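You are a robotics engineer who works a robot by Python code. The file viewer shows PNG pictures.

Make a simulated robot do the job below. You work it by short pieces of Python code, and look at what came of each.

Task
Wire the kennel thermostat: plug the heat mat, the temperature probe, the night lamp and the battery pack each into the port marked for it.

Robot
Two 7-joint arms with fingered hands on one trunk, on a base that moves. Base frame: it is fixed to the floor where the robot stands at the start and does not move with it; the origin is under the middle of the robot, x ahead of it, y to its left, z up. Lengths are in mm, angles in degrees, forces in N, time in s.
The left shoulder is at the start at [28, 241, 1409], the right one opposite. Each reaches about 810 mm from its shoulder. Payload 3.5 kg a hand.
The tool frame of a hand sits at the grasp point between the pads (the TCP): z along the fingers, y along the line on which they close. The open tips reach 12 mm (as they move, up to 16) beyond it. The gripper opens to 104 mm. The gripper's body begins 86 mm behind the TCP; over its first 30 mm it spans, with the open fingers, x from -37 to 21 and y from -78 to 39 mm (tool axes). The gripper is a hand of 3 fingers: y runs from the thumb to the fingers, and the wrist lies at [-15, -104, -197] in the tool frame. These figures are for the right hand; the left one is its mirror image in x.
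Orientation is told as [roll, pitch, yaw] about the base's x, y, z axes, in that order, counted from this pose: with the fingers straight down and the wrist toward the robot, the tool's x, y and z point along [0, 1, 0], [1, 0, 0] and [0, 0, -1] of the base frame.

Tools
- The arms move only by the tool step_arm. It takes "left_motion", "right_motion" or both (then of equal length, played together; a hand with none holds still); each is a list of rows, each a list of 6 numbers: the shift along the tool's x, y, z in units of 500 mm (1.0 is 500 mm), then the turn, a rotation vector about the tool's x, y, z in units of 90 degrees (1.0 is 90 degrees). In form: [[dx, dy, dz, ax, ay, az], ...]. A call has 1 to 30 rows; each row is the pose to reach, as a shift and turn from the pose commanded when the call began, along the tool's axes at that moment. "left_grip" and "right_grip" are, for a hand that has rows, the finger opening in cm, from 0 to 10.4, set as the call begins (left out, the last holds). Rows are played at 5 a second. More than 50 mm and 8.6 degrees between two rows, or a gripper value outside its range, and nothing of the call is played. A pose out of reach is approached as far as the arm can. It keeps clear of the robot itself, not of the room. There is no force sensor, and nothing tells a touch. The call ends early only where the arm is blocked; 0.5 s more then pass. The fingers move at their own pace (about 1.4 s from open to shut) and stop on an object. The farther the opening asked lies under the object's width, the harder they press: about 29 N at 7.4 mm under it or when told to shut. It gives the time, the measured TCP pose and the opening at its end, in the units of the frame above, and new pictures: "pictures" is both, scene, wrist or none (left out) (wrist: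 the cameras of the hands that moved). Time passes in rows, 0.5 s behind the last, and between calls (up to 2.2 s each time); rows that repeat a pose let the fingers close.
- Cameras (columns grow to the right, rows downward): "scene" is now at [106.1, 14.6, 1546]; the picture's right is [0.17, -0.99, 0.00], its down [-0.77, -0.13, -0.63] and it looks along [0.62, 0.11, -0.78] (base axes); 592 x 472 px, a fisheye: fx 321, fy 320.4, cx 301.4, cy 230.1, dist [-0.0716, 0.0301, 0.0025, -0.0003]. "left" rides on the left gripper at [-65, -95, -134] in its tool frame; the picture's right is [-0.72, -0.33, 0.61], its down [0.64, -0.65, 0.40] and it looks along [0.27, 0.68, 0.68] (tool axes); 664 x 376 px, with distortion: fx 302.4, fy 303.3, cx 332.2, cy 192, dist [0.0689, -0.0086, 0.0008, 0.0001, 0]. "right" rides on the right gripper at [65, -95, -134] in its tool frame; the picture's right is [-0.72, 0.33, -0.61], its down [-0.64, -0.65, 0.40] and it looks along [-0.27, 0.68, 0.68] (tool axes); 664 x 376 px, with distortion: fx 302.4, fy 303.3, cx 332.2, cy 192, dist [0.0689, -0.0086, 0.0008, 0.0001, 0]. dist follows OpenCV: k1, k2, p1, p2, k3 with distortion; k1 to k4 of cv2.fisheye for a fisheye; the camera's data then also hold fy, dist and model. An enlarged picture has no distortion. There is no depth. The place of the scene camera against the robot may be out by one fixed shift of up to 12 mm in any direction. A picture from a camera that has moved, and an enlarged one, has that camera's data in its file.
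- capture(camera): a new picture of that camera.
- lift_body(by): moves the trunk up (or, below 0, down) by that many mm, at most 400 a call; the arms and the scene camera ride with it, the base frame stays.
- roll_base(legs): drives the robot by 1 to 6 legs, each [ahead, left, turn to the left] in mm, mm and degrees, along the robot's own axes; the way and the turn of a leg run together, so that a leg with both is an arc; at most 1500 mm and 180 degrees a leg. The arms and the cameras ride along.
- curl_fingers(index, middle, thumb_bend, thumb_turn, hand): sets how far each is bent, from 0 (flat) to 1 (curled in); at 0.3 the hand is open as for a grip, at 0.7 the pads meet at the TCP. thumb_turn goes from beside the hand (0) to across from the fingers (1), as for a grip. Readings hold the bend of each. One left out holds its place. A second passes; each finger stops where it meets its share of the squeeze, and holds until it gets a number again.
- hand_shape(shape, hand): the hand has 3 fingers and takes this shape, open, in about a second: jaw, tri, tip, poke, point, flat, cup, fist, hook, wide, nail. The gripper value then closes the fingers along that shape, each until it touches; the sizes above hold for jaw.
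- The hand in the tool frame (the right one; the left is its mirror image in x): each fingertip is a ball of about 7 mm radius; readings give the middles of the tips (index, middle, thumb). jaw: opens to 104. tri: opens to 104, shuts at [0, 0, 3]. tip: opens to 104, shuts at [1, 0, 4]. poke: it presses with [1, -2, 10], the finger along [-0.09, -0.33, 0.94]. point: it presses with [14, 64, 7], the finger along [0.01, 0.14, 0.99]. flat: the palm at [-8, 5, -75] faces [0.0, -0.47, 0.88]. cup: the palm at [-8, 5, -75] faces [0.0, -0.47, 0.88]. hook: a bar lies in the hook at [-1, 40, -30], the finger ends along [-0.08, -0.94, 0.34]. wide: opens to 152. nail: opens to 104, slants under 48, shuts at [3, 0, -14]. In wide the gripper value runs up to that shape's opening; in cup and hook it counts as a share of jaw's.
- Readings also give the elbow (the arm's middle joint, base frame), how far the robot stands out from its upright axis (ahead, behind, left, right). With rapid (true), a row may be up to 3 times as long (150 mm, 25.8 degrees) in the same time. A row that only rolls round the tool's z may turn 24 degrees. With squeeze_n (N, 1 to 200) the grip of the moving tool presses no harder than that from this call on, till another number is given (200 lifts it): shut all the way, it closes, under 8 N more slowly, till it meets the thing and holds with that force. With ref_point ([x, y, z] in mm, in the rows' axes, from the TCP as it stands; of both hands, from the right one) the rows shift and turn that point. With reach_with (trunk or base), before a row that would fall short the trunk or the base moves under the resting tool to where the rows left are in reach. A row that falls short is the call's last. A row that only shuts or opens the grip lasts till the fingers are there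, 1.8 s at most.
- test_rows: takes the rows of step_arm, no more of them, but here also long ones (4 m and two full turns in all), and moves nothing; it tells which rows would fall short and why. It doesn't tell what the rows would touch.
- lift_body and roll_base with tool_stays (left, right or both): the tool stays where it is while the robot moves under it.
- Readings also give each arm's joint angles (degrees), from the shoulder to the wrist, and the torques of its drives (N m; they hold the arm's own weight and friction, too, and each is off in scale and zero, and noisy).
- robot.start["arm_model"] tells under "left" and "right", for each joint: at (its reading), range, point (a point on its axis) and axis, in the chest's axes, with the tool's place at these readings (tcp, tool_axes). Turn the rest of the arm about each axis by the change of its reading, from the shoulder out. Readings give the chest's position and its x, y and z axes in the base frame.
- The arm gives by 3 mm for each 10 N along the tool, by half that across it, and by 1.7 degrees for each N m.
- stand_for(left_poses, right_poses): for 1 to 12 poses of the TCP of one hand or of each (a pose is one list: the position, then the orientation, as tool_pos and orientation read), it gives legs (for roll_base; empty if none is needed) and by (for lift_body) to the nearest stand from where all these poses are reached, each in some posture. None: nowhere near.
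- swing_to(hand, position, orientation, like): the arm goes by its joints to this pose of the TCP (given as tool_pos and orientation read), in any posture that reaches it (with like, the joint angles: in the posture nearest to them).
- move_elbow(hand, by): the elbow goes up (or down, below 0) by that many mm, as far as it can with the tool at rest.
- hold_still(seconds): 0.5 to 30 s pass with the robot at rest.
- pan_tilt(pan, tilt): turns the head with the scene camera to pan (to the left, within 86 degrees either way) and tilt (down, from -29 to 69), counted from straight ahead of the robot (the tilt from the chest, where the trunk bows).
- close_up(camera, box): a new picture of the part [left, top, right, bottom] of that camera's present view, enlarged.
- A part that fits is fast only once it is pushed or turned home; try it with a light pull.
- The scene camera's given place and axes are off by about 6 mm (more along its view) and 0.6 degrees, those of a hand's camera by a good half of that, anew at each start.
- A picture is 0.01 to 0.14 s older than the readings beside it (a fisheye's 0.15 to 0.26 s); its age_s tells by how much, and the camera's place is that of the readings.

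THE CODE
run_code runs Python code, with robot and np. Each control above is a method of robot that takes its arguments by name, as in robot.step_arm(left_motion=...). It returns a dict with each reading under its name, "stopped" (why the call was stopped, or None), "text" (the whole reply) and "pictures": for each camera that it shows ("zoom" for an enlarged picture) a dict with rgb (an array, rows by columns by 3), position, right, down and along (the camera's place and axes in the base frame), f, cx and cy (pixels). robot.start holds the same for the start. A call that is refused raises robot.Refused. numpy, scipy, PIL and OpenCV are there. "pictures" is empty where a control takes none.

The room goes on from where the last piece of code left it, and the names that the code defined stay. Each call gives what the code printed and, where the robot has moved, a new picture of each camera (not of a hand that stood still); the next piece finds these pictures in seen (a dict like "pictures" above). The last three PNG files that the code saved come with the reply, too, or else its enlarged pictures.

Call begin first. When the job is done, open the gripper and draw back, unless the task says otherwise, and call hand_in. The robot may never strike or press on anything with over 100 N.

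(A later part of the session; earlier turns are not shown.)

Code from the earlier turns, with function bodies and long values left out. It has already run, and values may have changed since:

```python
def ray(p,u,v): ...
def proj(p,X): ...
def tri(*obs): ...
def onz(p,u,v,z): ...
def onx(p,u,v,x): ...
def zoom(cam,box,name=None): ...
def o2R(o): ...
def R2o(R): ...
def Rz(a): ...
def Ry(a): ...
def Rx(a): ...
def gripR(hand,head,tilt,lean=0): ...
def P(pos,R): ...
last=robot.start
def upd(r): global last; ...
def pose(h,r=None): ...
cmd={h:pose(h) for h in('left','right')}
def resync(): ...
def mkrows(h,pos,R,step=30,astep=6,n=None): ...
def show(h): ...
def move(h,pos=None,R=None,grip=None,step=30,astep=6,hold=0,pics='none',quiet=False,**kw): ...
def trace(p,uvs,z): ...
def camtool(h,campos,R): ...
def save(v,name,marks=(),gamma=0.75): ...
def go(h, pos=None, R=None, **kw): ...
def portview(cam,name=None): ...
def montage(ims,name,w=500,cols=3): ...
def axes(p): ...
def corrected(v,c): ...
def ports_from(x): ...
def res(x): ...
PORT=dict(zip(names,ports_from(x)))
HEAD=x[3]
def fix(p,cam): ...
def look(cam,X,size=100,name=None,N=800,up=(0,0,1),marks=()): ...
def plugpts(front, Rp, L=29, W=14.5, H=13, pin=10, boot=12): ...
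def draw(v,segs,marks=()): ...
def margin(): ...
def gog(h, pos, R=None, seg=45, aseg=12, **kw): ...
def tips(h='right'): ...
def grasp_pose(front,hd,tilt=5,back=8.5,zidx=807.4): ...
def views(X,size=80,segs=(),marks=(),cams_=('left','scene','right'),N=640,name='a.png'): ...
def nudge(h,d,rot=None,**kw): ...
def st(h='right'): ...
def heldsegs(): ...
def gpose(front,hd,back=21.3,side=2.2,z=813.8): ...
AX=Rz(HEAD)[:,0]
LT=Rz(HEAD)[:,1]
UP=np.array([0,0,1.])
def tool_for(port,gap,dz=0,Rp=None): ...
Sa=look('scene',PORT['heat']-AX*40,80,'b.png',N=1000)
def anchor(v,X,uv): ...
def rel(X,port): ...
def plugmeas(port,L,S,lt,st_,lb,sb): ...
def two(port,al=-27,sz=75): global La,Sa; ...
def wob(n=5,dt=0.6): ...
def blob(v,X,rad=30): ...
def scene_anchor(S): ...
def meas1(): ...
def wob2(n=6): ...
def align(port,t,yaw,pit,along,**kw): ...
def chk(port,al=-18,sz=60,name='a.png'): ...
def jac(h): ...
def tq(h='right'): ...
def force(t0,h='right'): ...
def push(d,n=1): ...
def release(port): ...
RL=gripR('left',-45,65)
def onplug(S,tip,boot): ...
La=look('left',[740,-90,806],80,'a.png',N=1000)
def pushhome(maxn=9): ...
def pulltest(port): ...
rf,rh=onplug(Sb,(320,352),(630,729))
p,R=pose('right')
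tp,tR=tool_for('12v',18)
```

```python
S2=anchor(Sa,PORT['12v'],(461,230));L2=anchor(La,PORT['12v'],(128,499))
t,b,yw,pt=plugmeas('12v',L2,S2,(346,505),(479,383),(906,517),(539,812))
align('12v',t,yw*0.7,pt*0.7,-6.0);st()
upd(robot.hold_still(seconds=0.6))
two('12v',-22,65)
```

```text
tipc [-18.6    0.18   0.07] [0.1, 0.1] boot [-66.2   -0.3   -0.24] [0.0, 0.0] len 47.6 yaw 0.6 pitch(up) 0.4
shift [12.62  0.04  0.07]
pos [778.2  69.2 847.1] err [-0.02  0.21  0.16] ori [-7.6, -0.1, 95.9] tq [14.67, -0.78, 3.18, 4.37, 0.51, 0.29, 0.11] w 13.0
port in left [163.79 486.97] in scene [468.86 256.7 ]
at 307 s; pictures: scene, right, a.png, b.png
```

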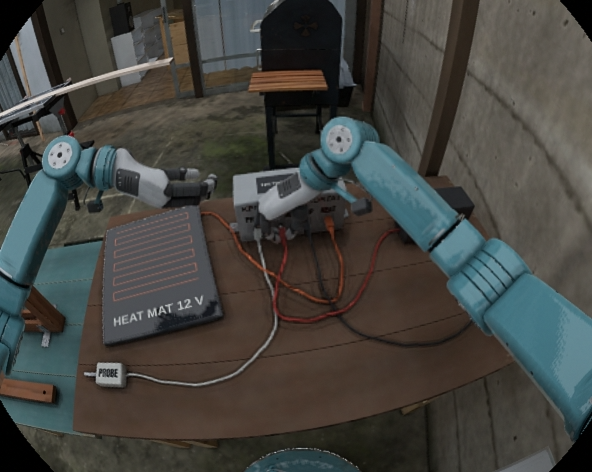

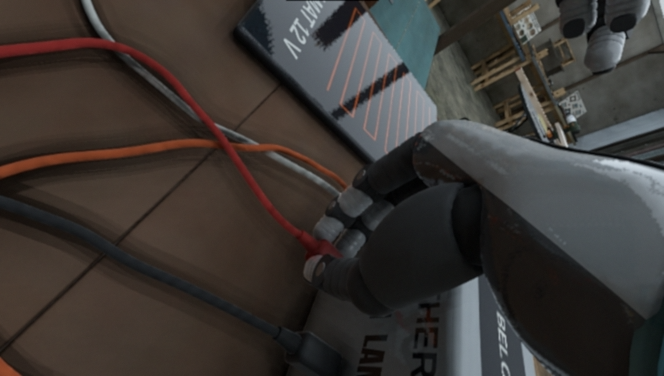

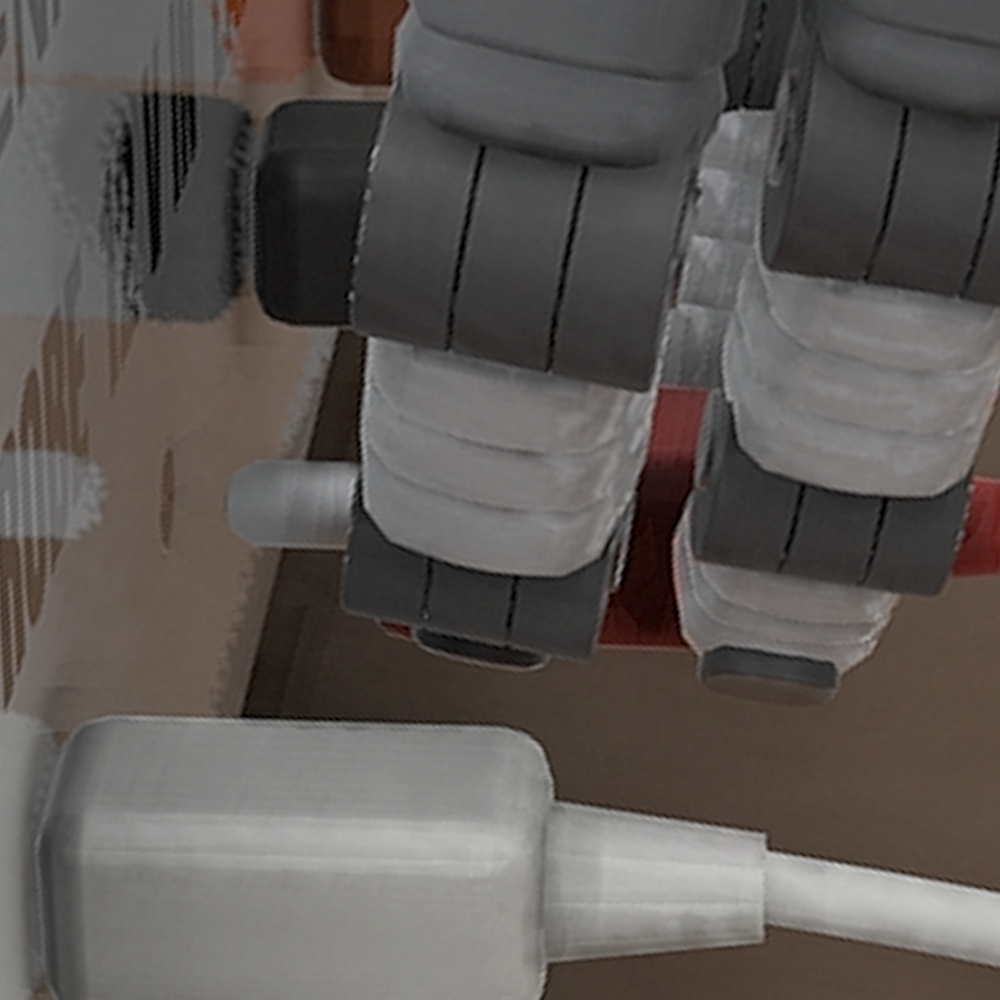

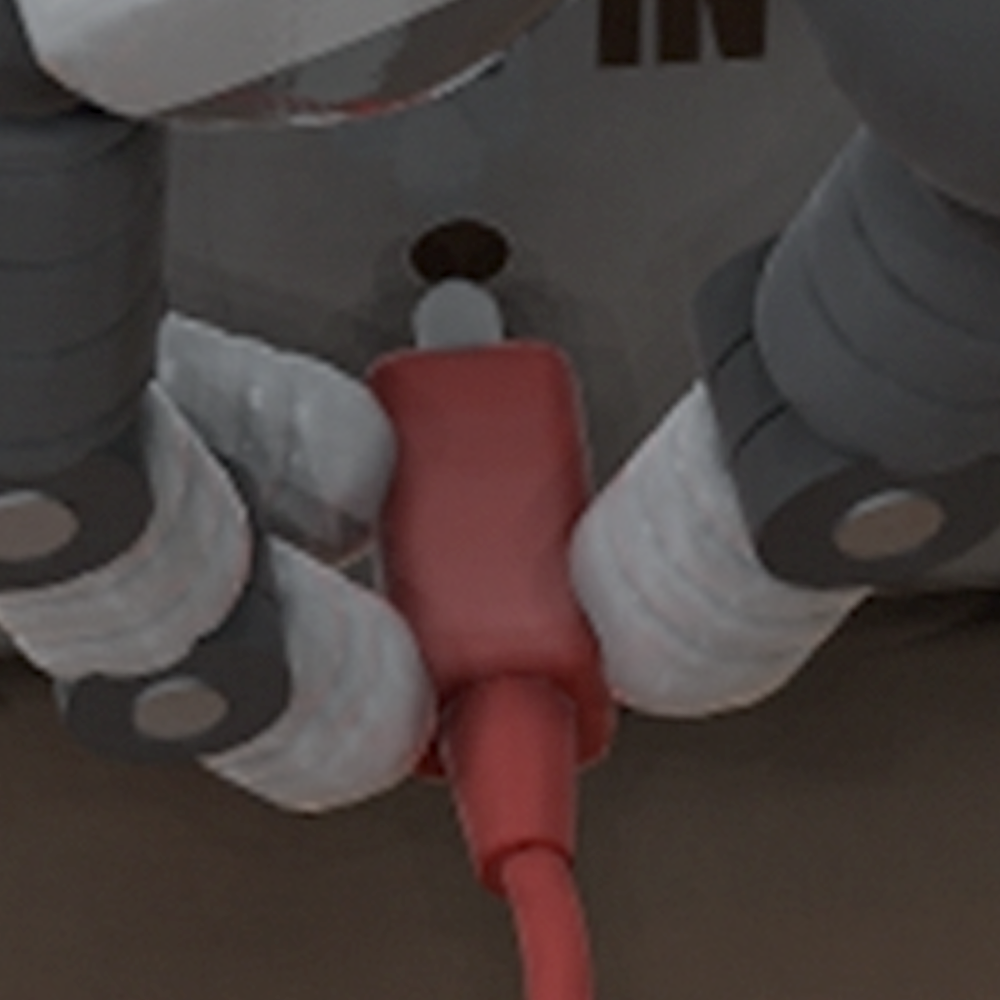

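```python
S2=anchor(Sa,PORT['12v'],(460,253));L2=anchor(La,PORT['12v'],(168,501))
t,b,yw,pt=plugmeas('12v',L2,S2,(268,504),(457,322),(1003,526),(527,866))
T0=tq()
align('12v',t,0,0,-3.5);st();T0=(T0+tq())/2
W=chk('12v',name='b.png')
push(2,3)
W=chk('12v')
```

```text
tipc [-6.69  0.8   0.45] [0.0, 0.0] boot [-54.28   0.72   0.83] [0.0, 0.0] len 47.6 yaw 0.1 pitch(up) -0.5
shift [ 3.19 -0.8  -0.45]
pos [782.   68.7 845.4] err [ 0.52  0.15 -1.09] ori [-7.6, -0.1, 95.9] tq [15.33, -1.62, 3.12, 4.33, 0.49, 0.27, 0.11] w 13.0
cmd -31.6 at [-32.29   0.4    7.82] F [ 0.76 -0.72 -0.2 ] w 13.0
cmd -29.6 at [-30.53   0.81   6.82] F [ 2.62  0.03 -0.22] w 13.0
cmd -27.6 at [-30.59  -0.59   6.62] F [ 3.52 -0.19 -0.22] w 13.0
at 310 s; pictures: scene, right, b.png, a.png
```

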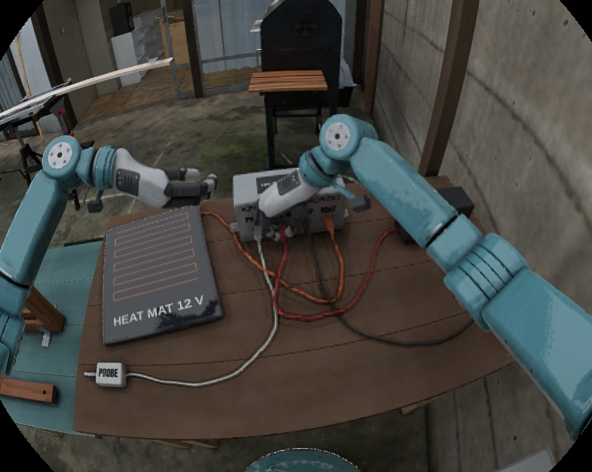

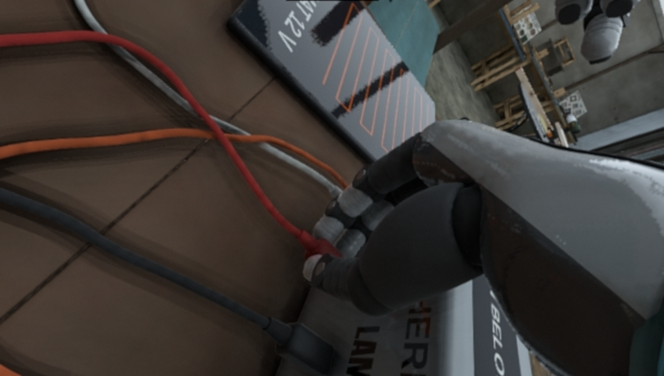

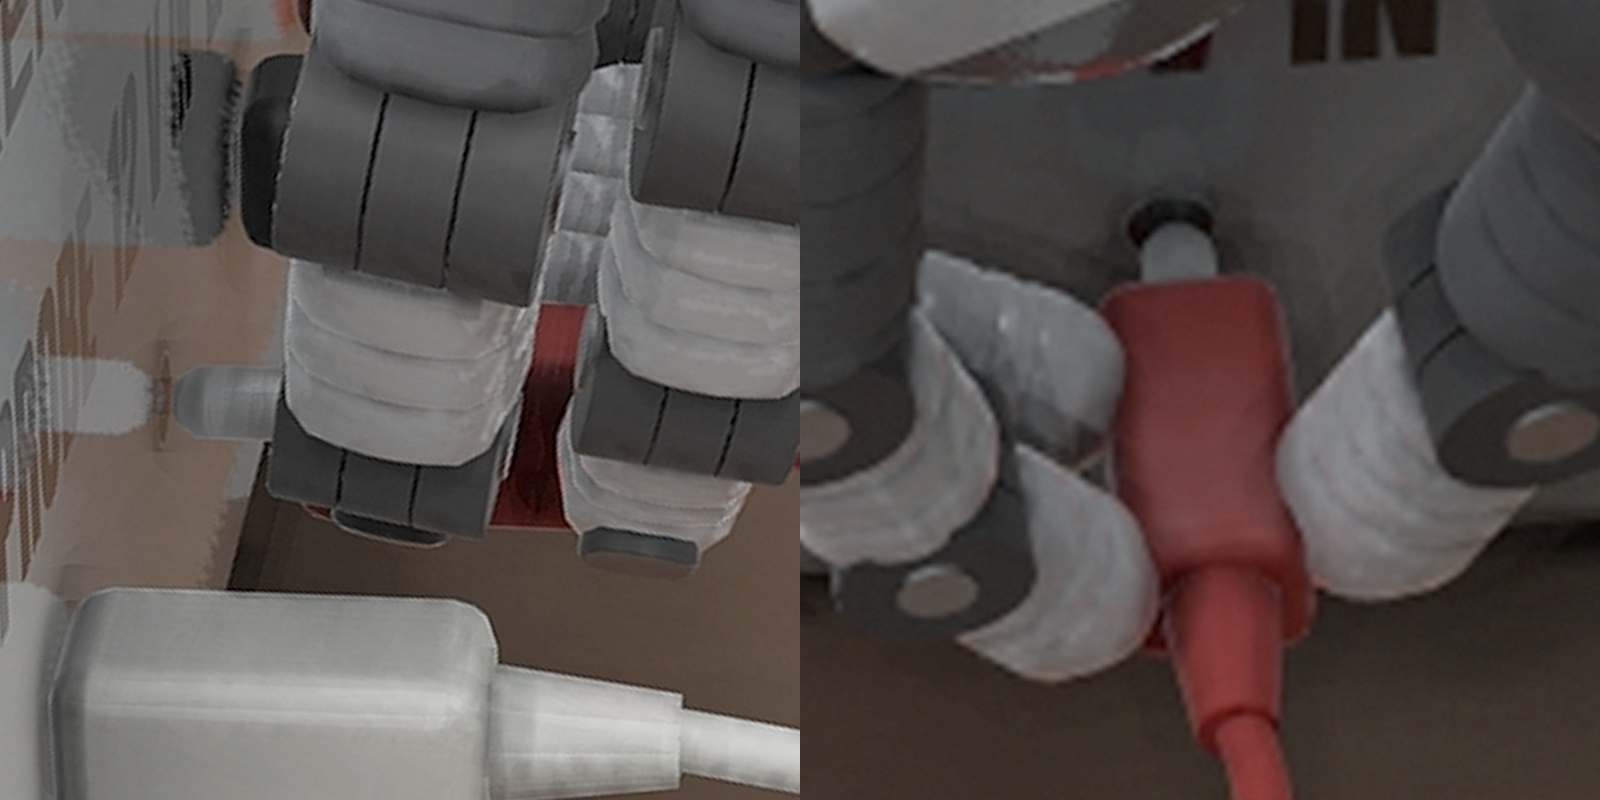

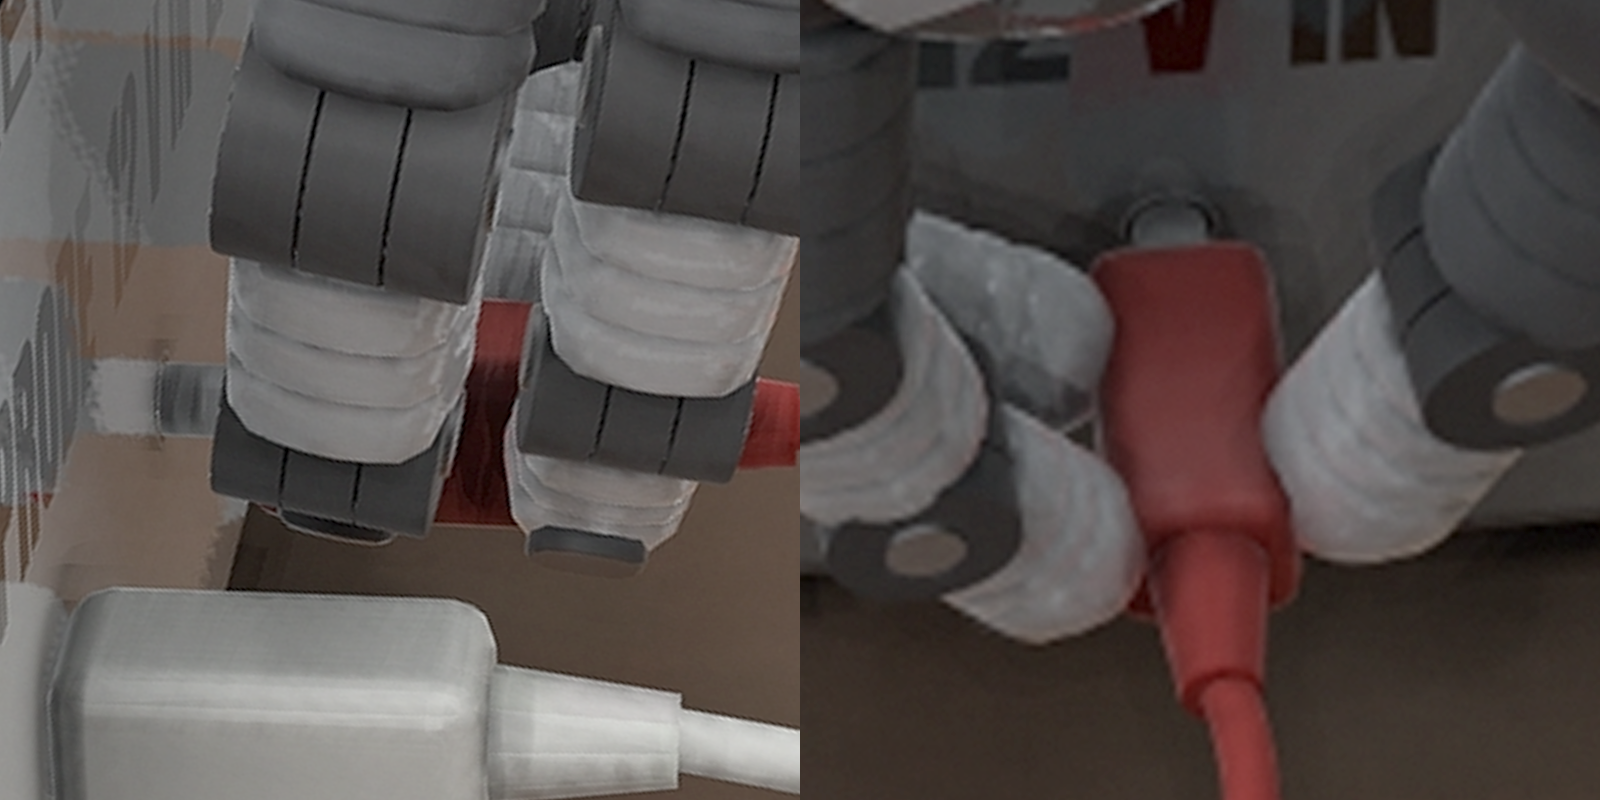

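```python
pushhome(8)
W=chk('12v')
```

```text
cmd -25.6 at [-28.88   0.32   8.02] F [ 5.51 -0.31 -0.46] w 13.8
cmd -23.6 at [-27.06   1.23   7.42] F [ 8.18 -0.53 -0.23] w 13.8
cmd -21.6 at [-25.08   1.     7.92] F [ 7.99 -0.26 -1.21] w 14.0
cmd -19.6 at [-22.84   1.16   6.42] F [ 8.14 -0.49 -1.09] w 14.0
cmd -17.6 at [-22.15   0.17   6.92] F [12.66 -0.7   0.16] w 13.8
cmd -16.1 at [-21.65   0.12   6.92] F [15.29 -0.58 -0.32] w 13.8
at 315 s; pictures: scene, right, a.png
```

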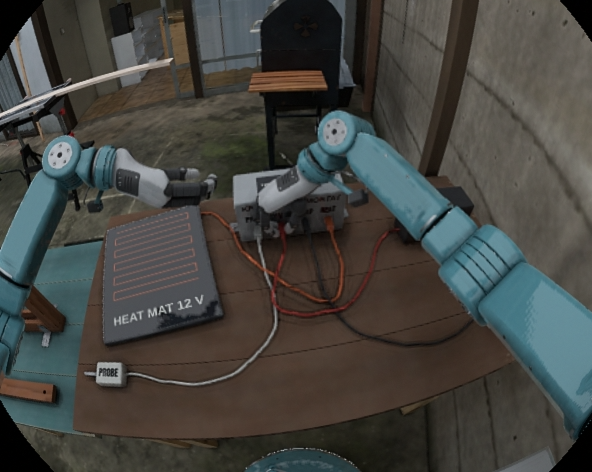

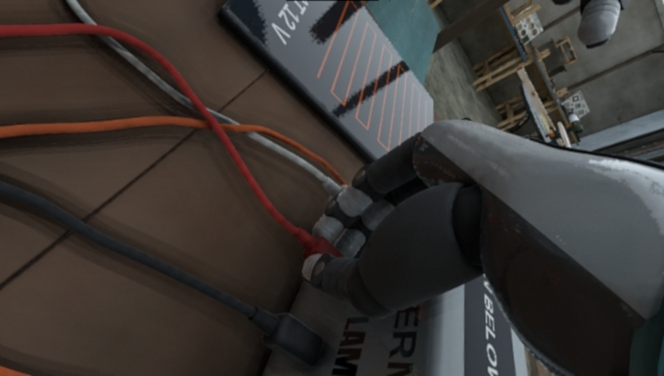

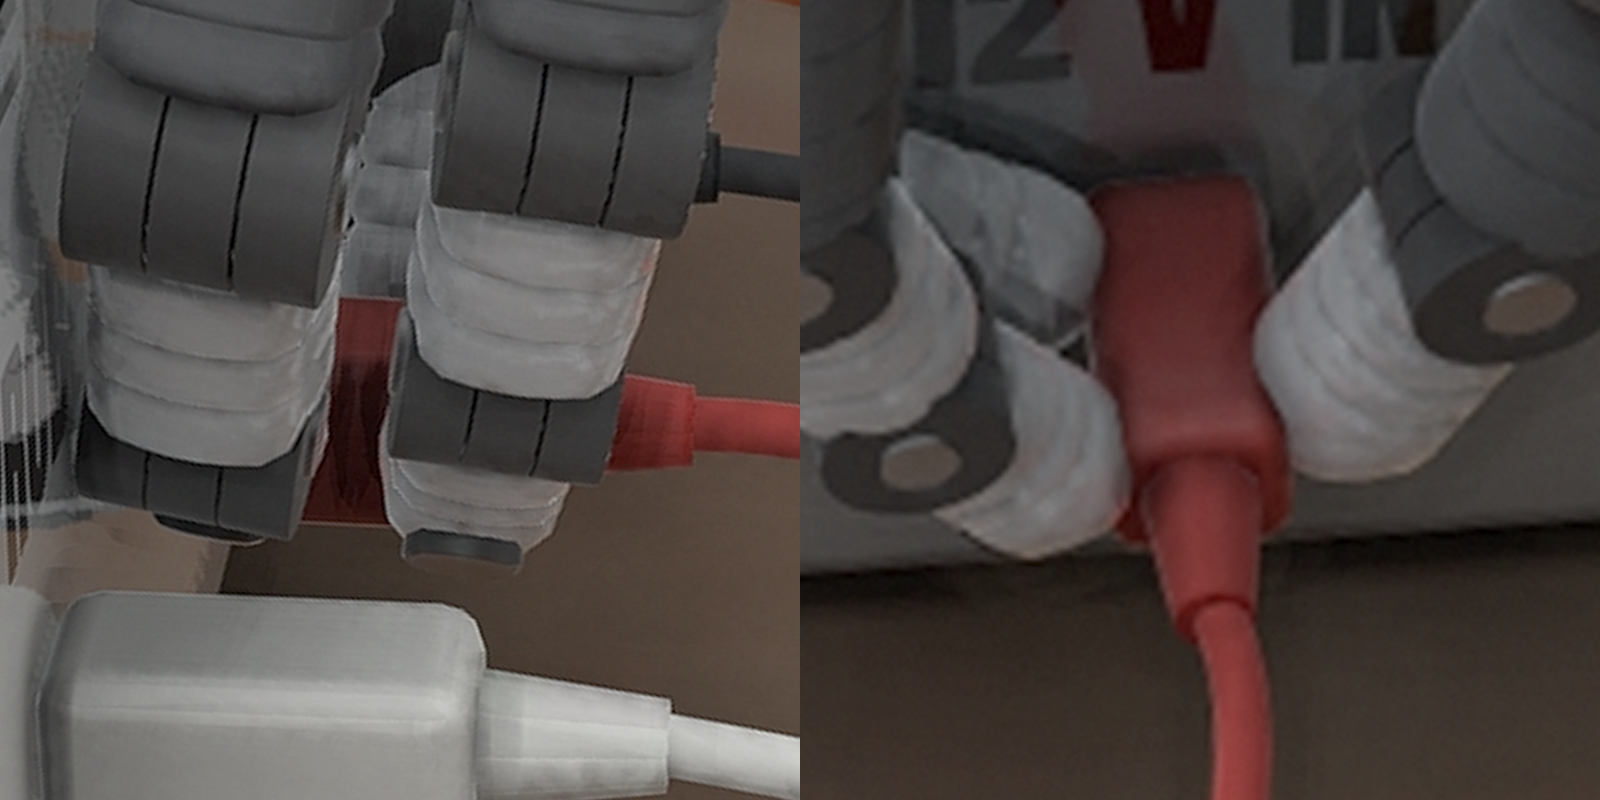

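```python
pulltest('12v')
nudge('right',[0,0,0],grip=2.1,hold=4,quiet=True);st()
nudge('right',-AX*3,step=2,quiet=True);st()
nudge('right',UP*35-AX*5,step=6,quiet=True)
nudge('right',UP*45-AX*30,step=12,hold=1,quiet=True);st()
W=chk('12v',-22,100)
```

```text
cmd -20.1 at [-23.19  -0.11   6.82] F [ 6.32 -2.03  0.36] w 13.7
cmd -24.1 at [-22.87   0.05   5.92] F [ 1.39 -1.96 -0.55] w 13.4
cmd -25.3 at [-22.79  -0.16   6.12] F [-1.44 -0.95 -0.33] w 13.4
cmd -26.5 at [-25.46  -1.57   6.42] F [-3.9  -0.38 -0.24] w 13.3
cmd -22.5 at [-24.86  -0.63   6.92] F [ 2.34 -0.83 -0.41] w 13.3
cmd -18.5 at [-22.6    0.63   6.12] F [ 8.81 -1.62 -0.93] w 13.0
cmd -22.8 at [-22.61   0.53   6.82] F [ 1.31 -2.1  -0.23] w 12.9
pos [791.   68.6 845.4] err [-1.22 -1.15 -1.09] ori [-7.7, -0.1, 95.9] tq [15.5, -1.67, 3.05, 4.15, 0.54, 0.23, 0.11] w 20.4
pos [789.1  67.8 845.2] err [-0.14 -1.62 -1.29] ori [-7.7, -0.1, 95.9] tq [14.97, -0.9, 3.03, 4.39, 0.52, 0.22, 0.11] w 20.4
pos [754.   63.8 925. ] err [-0.45 -1.73 -1.49] ori [-7.7, -0.1, 95.8] tq [15.26, -1.25, 3.65, 3.33, 0.53, 0.27, 0.09] w 20.4
at 328 s; pictures: scene, right, b.png, a.png
```

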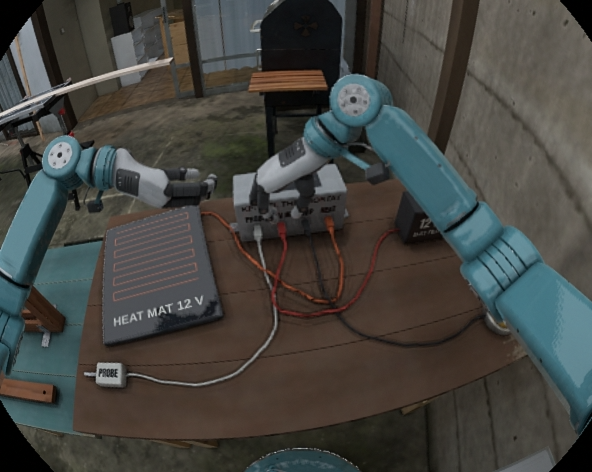

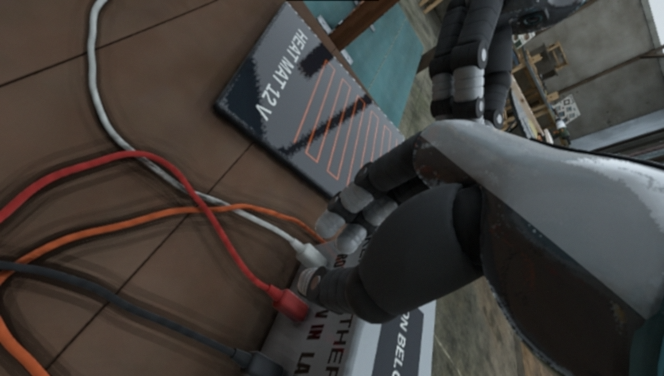

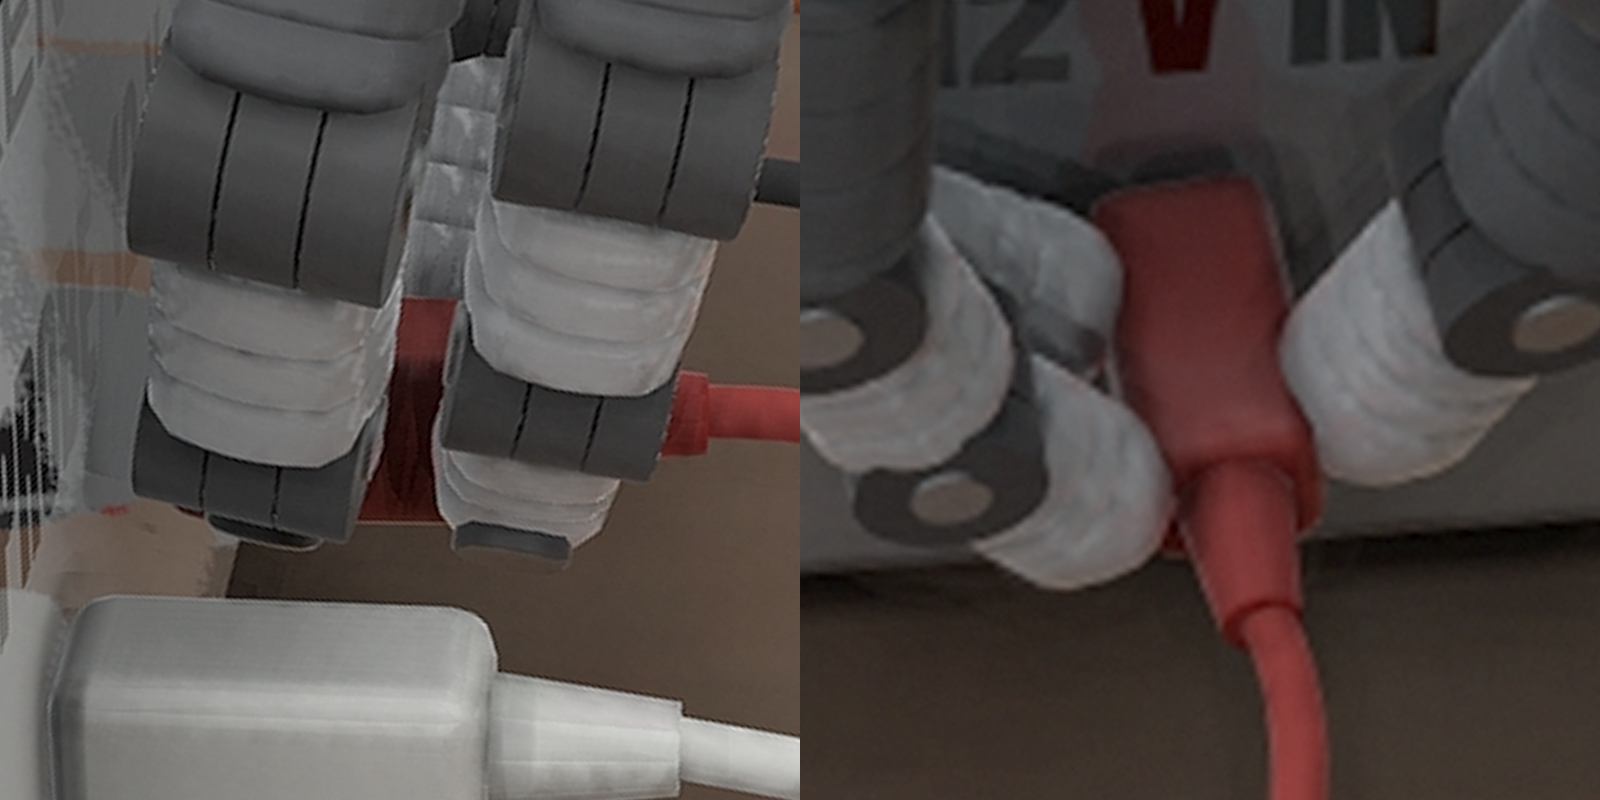

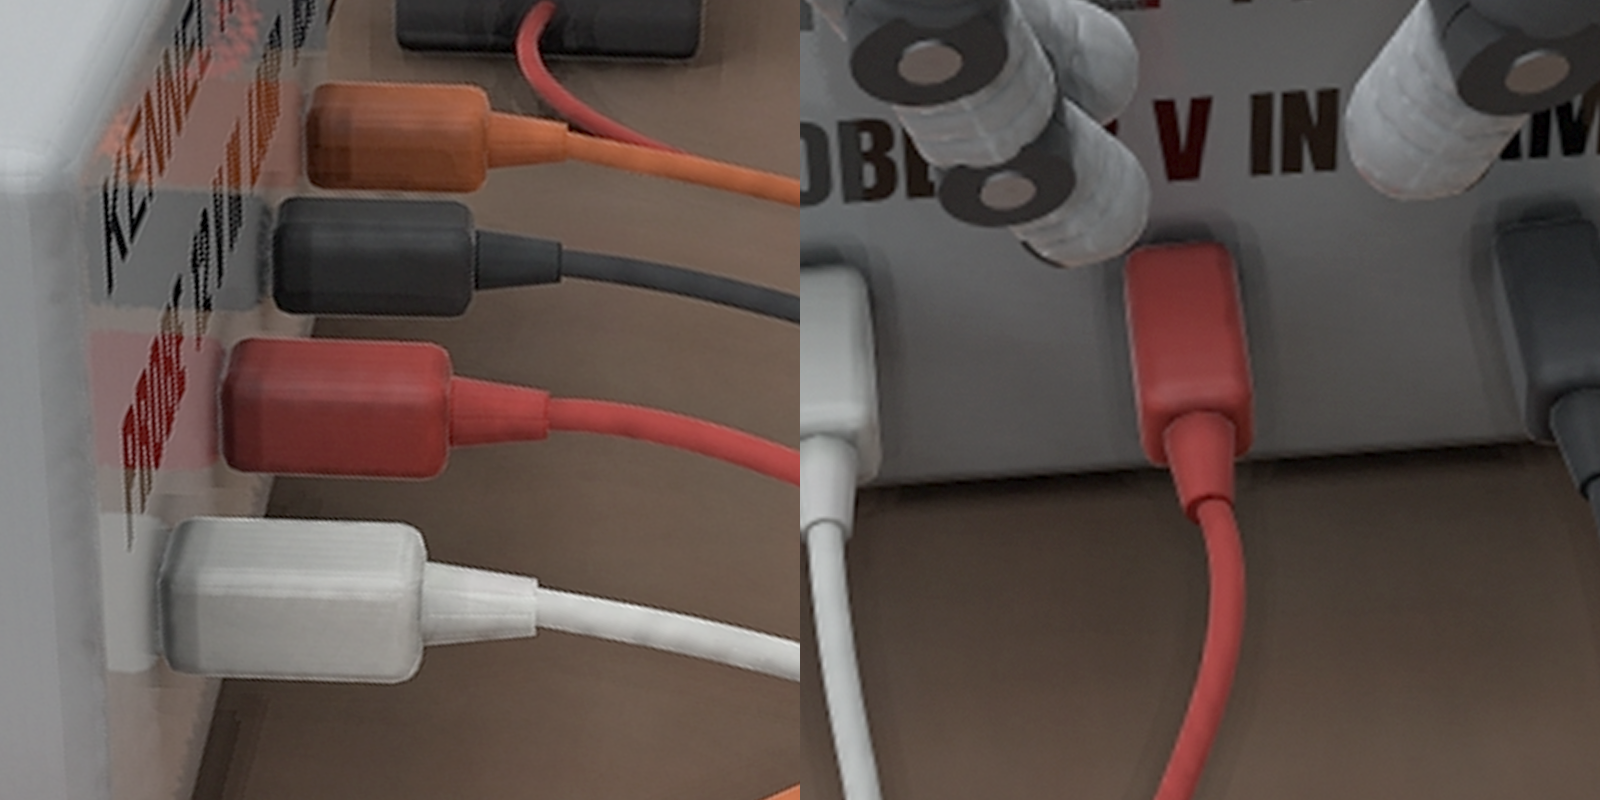

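```python
gog('right',[690,30,1010],grip=6,step=15)
go('left',camtool('left',[772,350,985],RL),RL,step=15,hold=2)
La=look('left',PORT['12v']-AX*20-LT*10,100,'a.png',N=1000)
Lb=look('left',PORT['lamp']-AX*10,45,'b.png',N=900)
Sb=look('scene',(PORT['lamp']+PORT['12v'])/2-AX*20,230,'c.png',N=1000)
```

```text
right [689.2, 29.7, 1010.4] [-7.8, -0.1, 96.3] w 58.3 J [71.5, 17.3, -37.4, 99.2, 78.7, -97.9, -33.7] elb [552.1, -241.7, 1029.1] out [602.0, 240.0, 490.0, 384.0]
  err [-0.8 -0.3  0.4] 0.31
  wall margin 139
left [809.3, 176.8, 987.8] [65.0, -0.1, -135.0] w 29.7 J [62.0, 31.5, -34.2, 77.8, 109.9, -73.1, -134.5] elb [507.3, 455.0, 1002.3] out [638.0, 240.0, 459.0, 384.0]
  err [-0.82 -0.73  0.52] 0.1
at 332 s; pictures: scene, right, left, a.png, b.png, c.png
```

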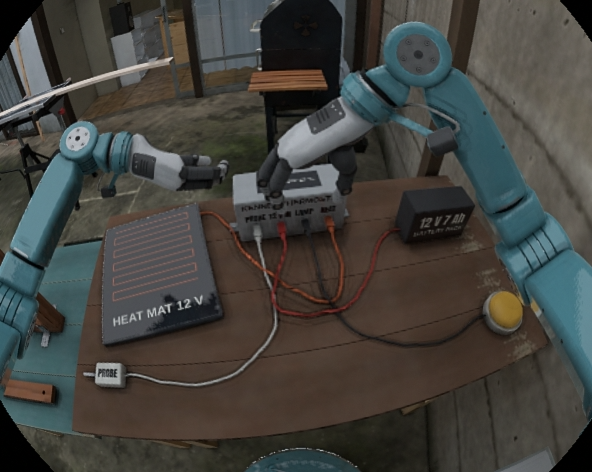

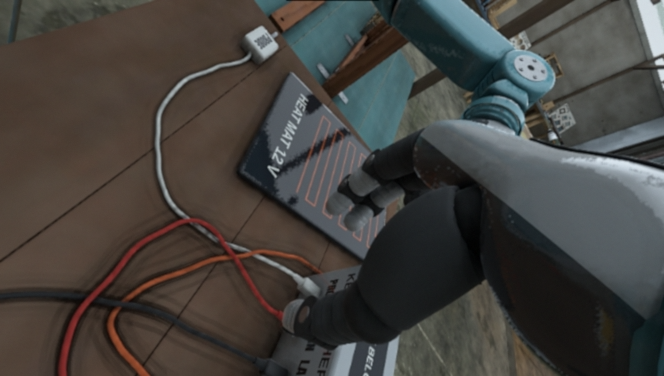

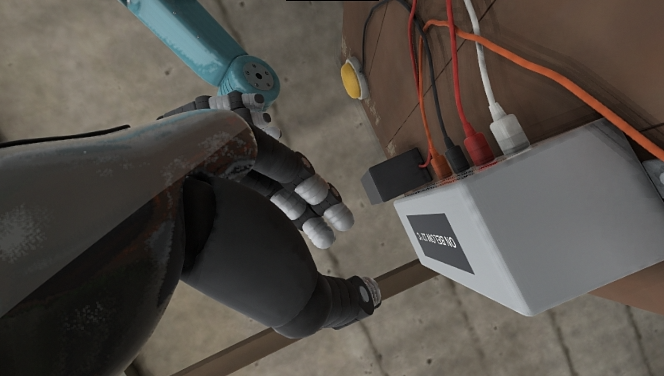

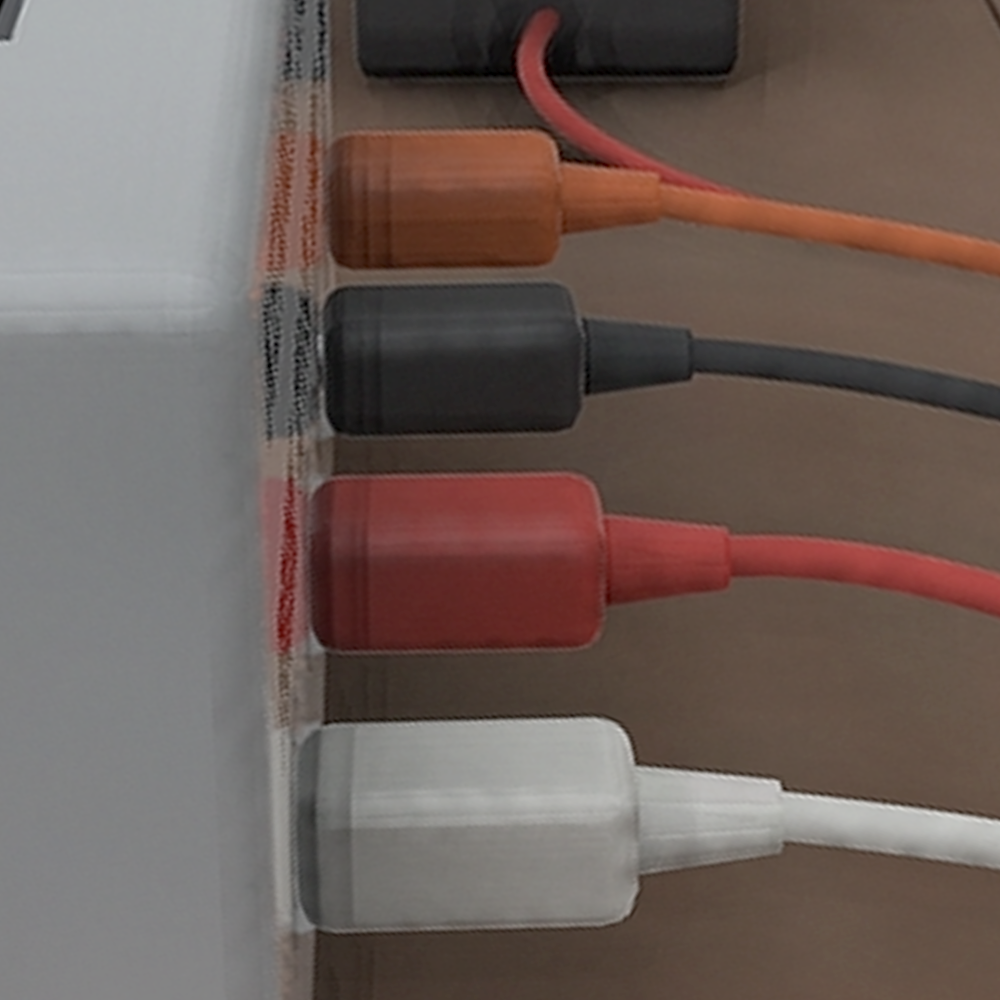

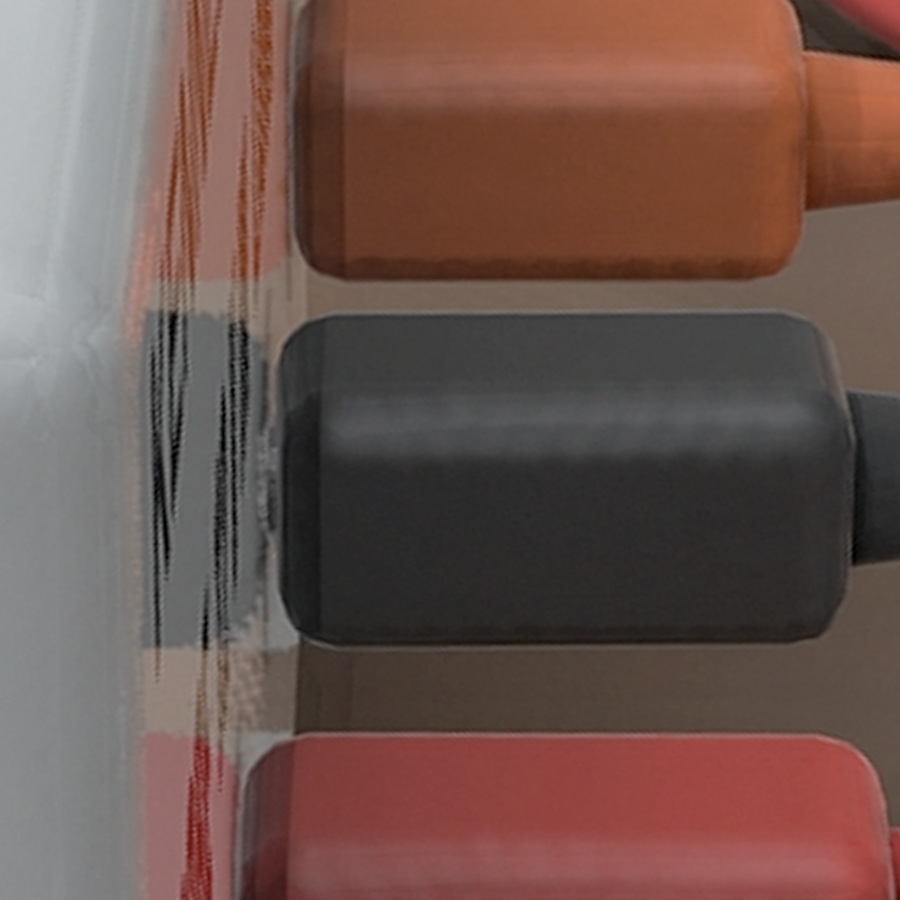

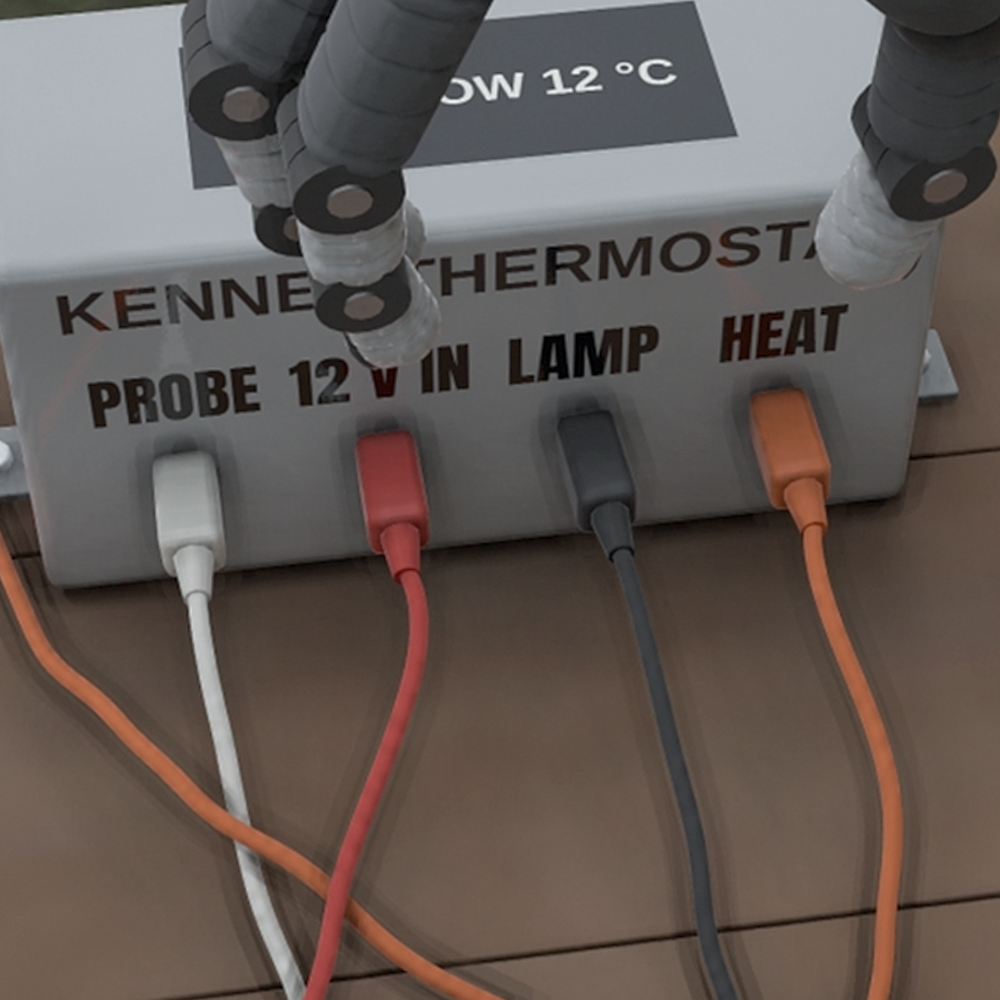

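```python
go('left',camtool('left',[745,365,985],RL),RL,step=15,quiet=True)
CUR='lamp';tR=gripR('right',6.0,11.5)
tp=PORT['lamp']+Rz(HEAD)@[-24.0,0.5,6.8]
gog('right',tp+UP*60-AX*15,tR,grip=2.15,step=15)
go('right',tp+UP*22-AX*2,tR,step=8,hold=2);st()
W=chk('lamp',-22,90)
```

```text
right [782.2, 22.8, 906.5] [-11.3, -0.3, 96.0] w 21.5 J [67.9, 14.4, -41.1, 74.8, 71.8, -84.4, -58.7] elb [544.4, -227.4, 1008.8] out [624.0, 240.0, 482.0, 372.0]
  err [0.89 0.96 0.42] 0.36
  wall margin 151
right [795.6, 23.3, 868.1] [-11.7, 0.3, 96.1] w 21.5 J [66.2, 12.8, -42.2, 68.7, 70.3, -80.4, -64.2] elb [546.2, -217.1, 999.2] out [635.0, 240.0, 482.0, 365.0]
  err [1.37 0.01 0.02] 0.37
pos [795.6  23.3 868.1] err [1.37 0.01 0.02] ori [-11.7, 0.3, 96.1] tq [15.51, -0.42, 3.7, 4.12, 0.47, 0.26, 0.15] w 21.5
at 339 s; pictures: scene, right, left, a.png
```

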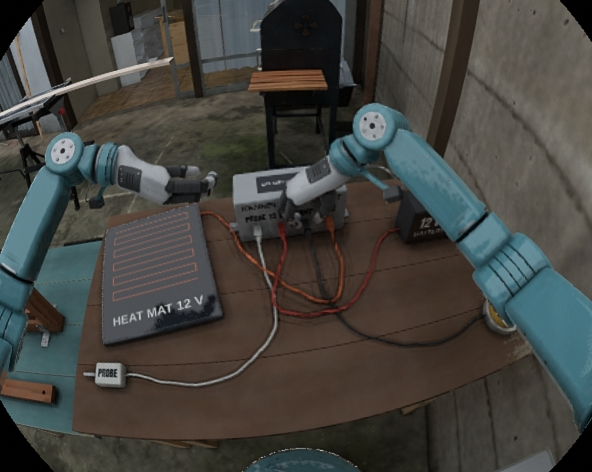

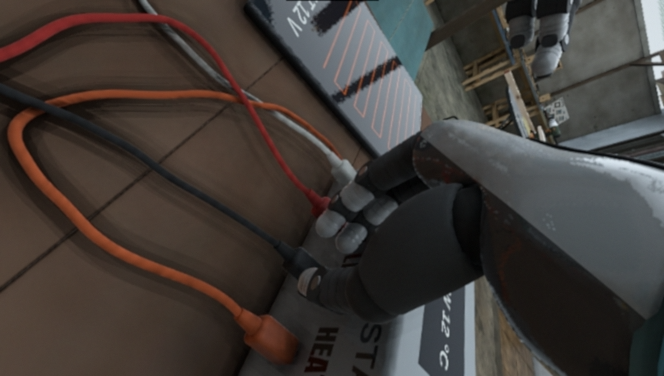

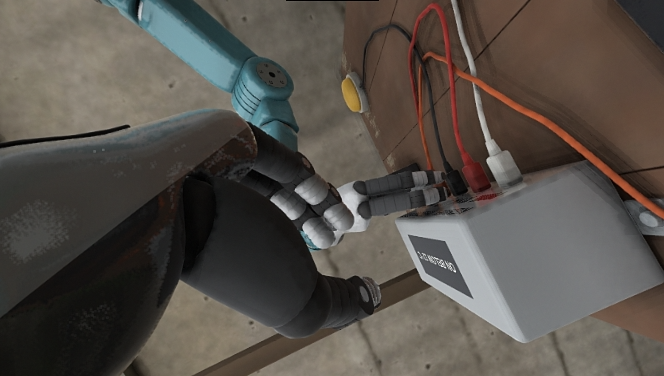

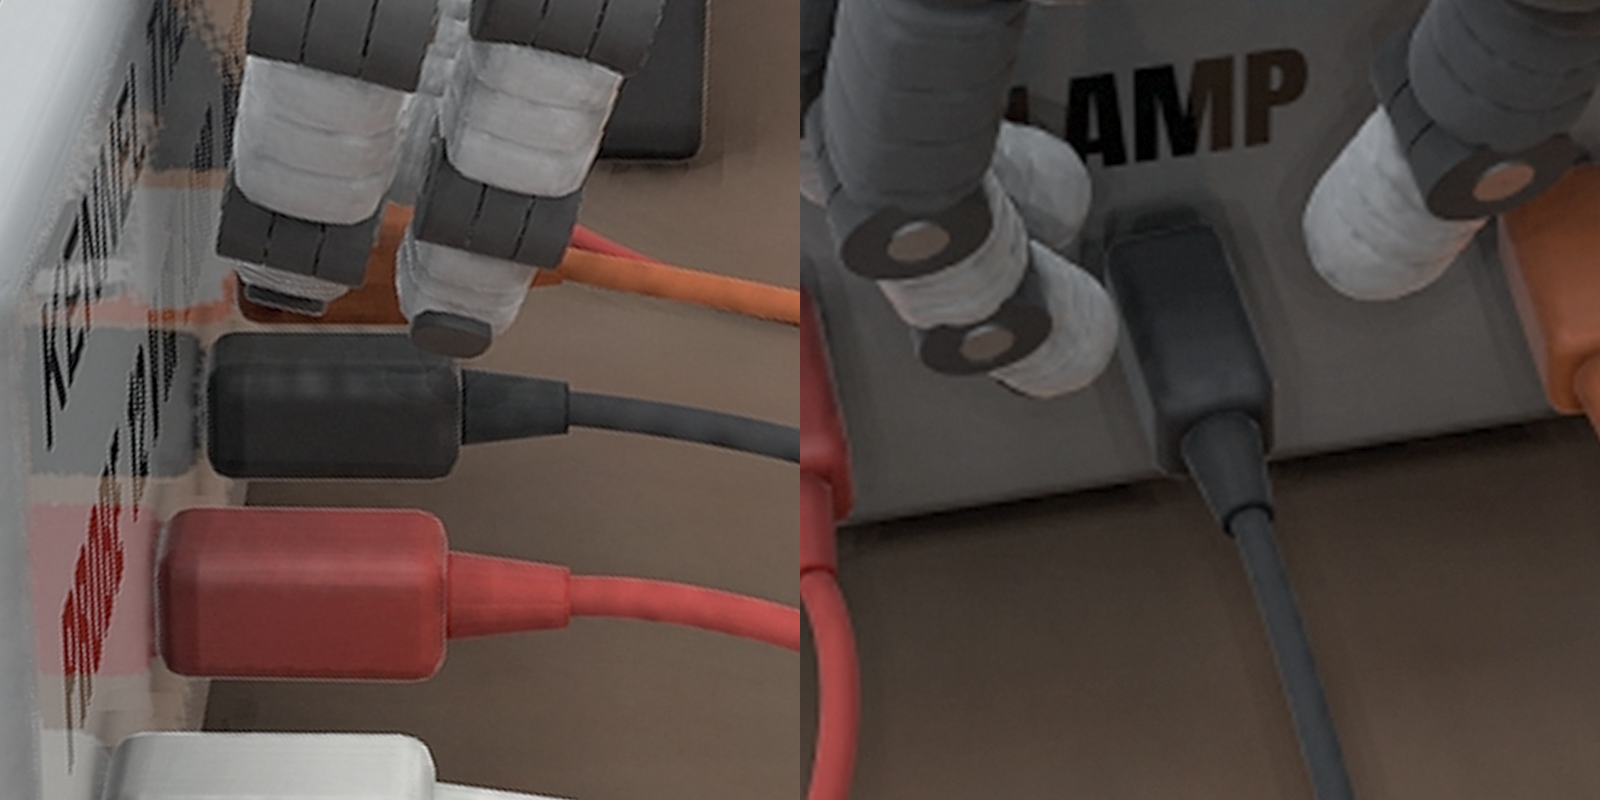

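```python
T0=tq()
nudge('right',-UP*12+AX*1,step=4,hold=1,quiet=True);print(force(T0))
nudge('right',-UP*9.5+AX*1,step=3,hold=2,quiet=True);print(force(T0),rel(pose('right')[0],'lamp'))
W=chk('lamp',-20,80)
```

```text
[ 0.6   0.76 -1.31]
[ 0.54  0.97 -1.51] [-24.94  -0.51   7.42]
at 342 s; pictures: scene, right, a.png
```

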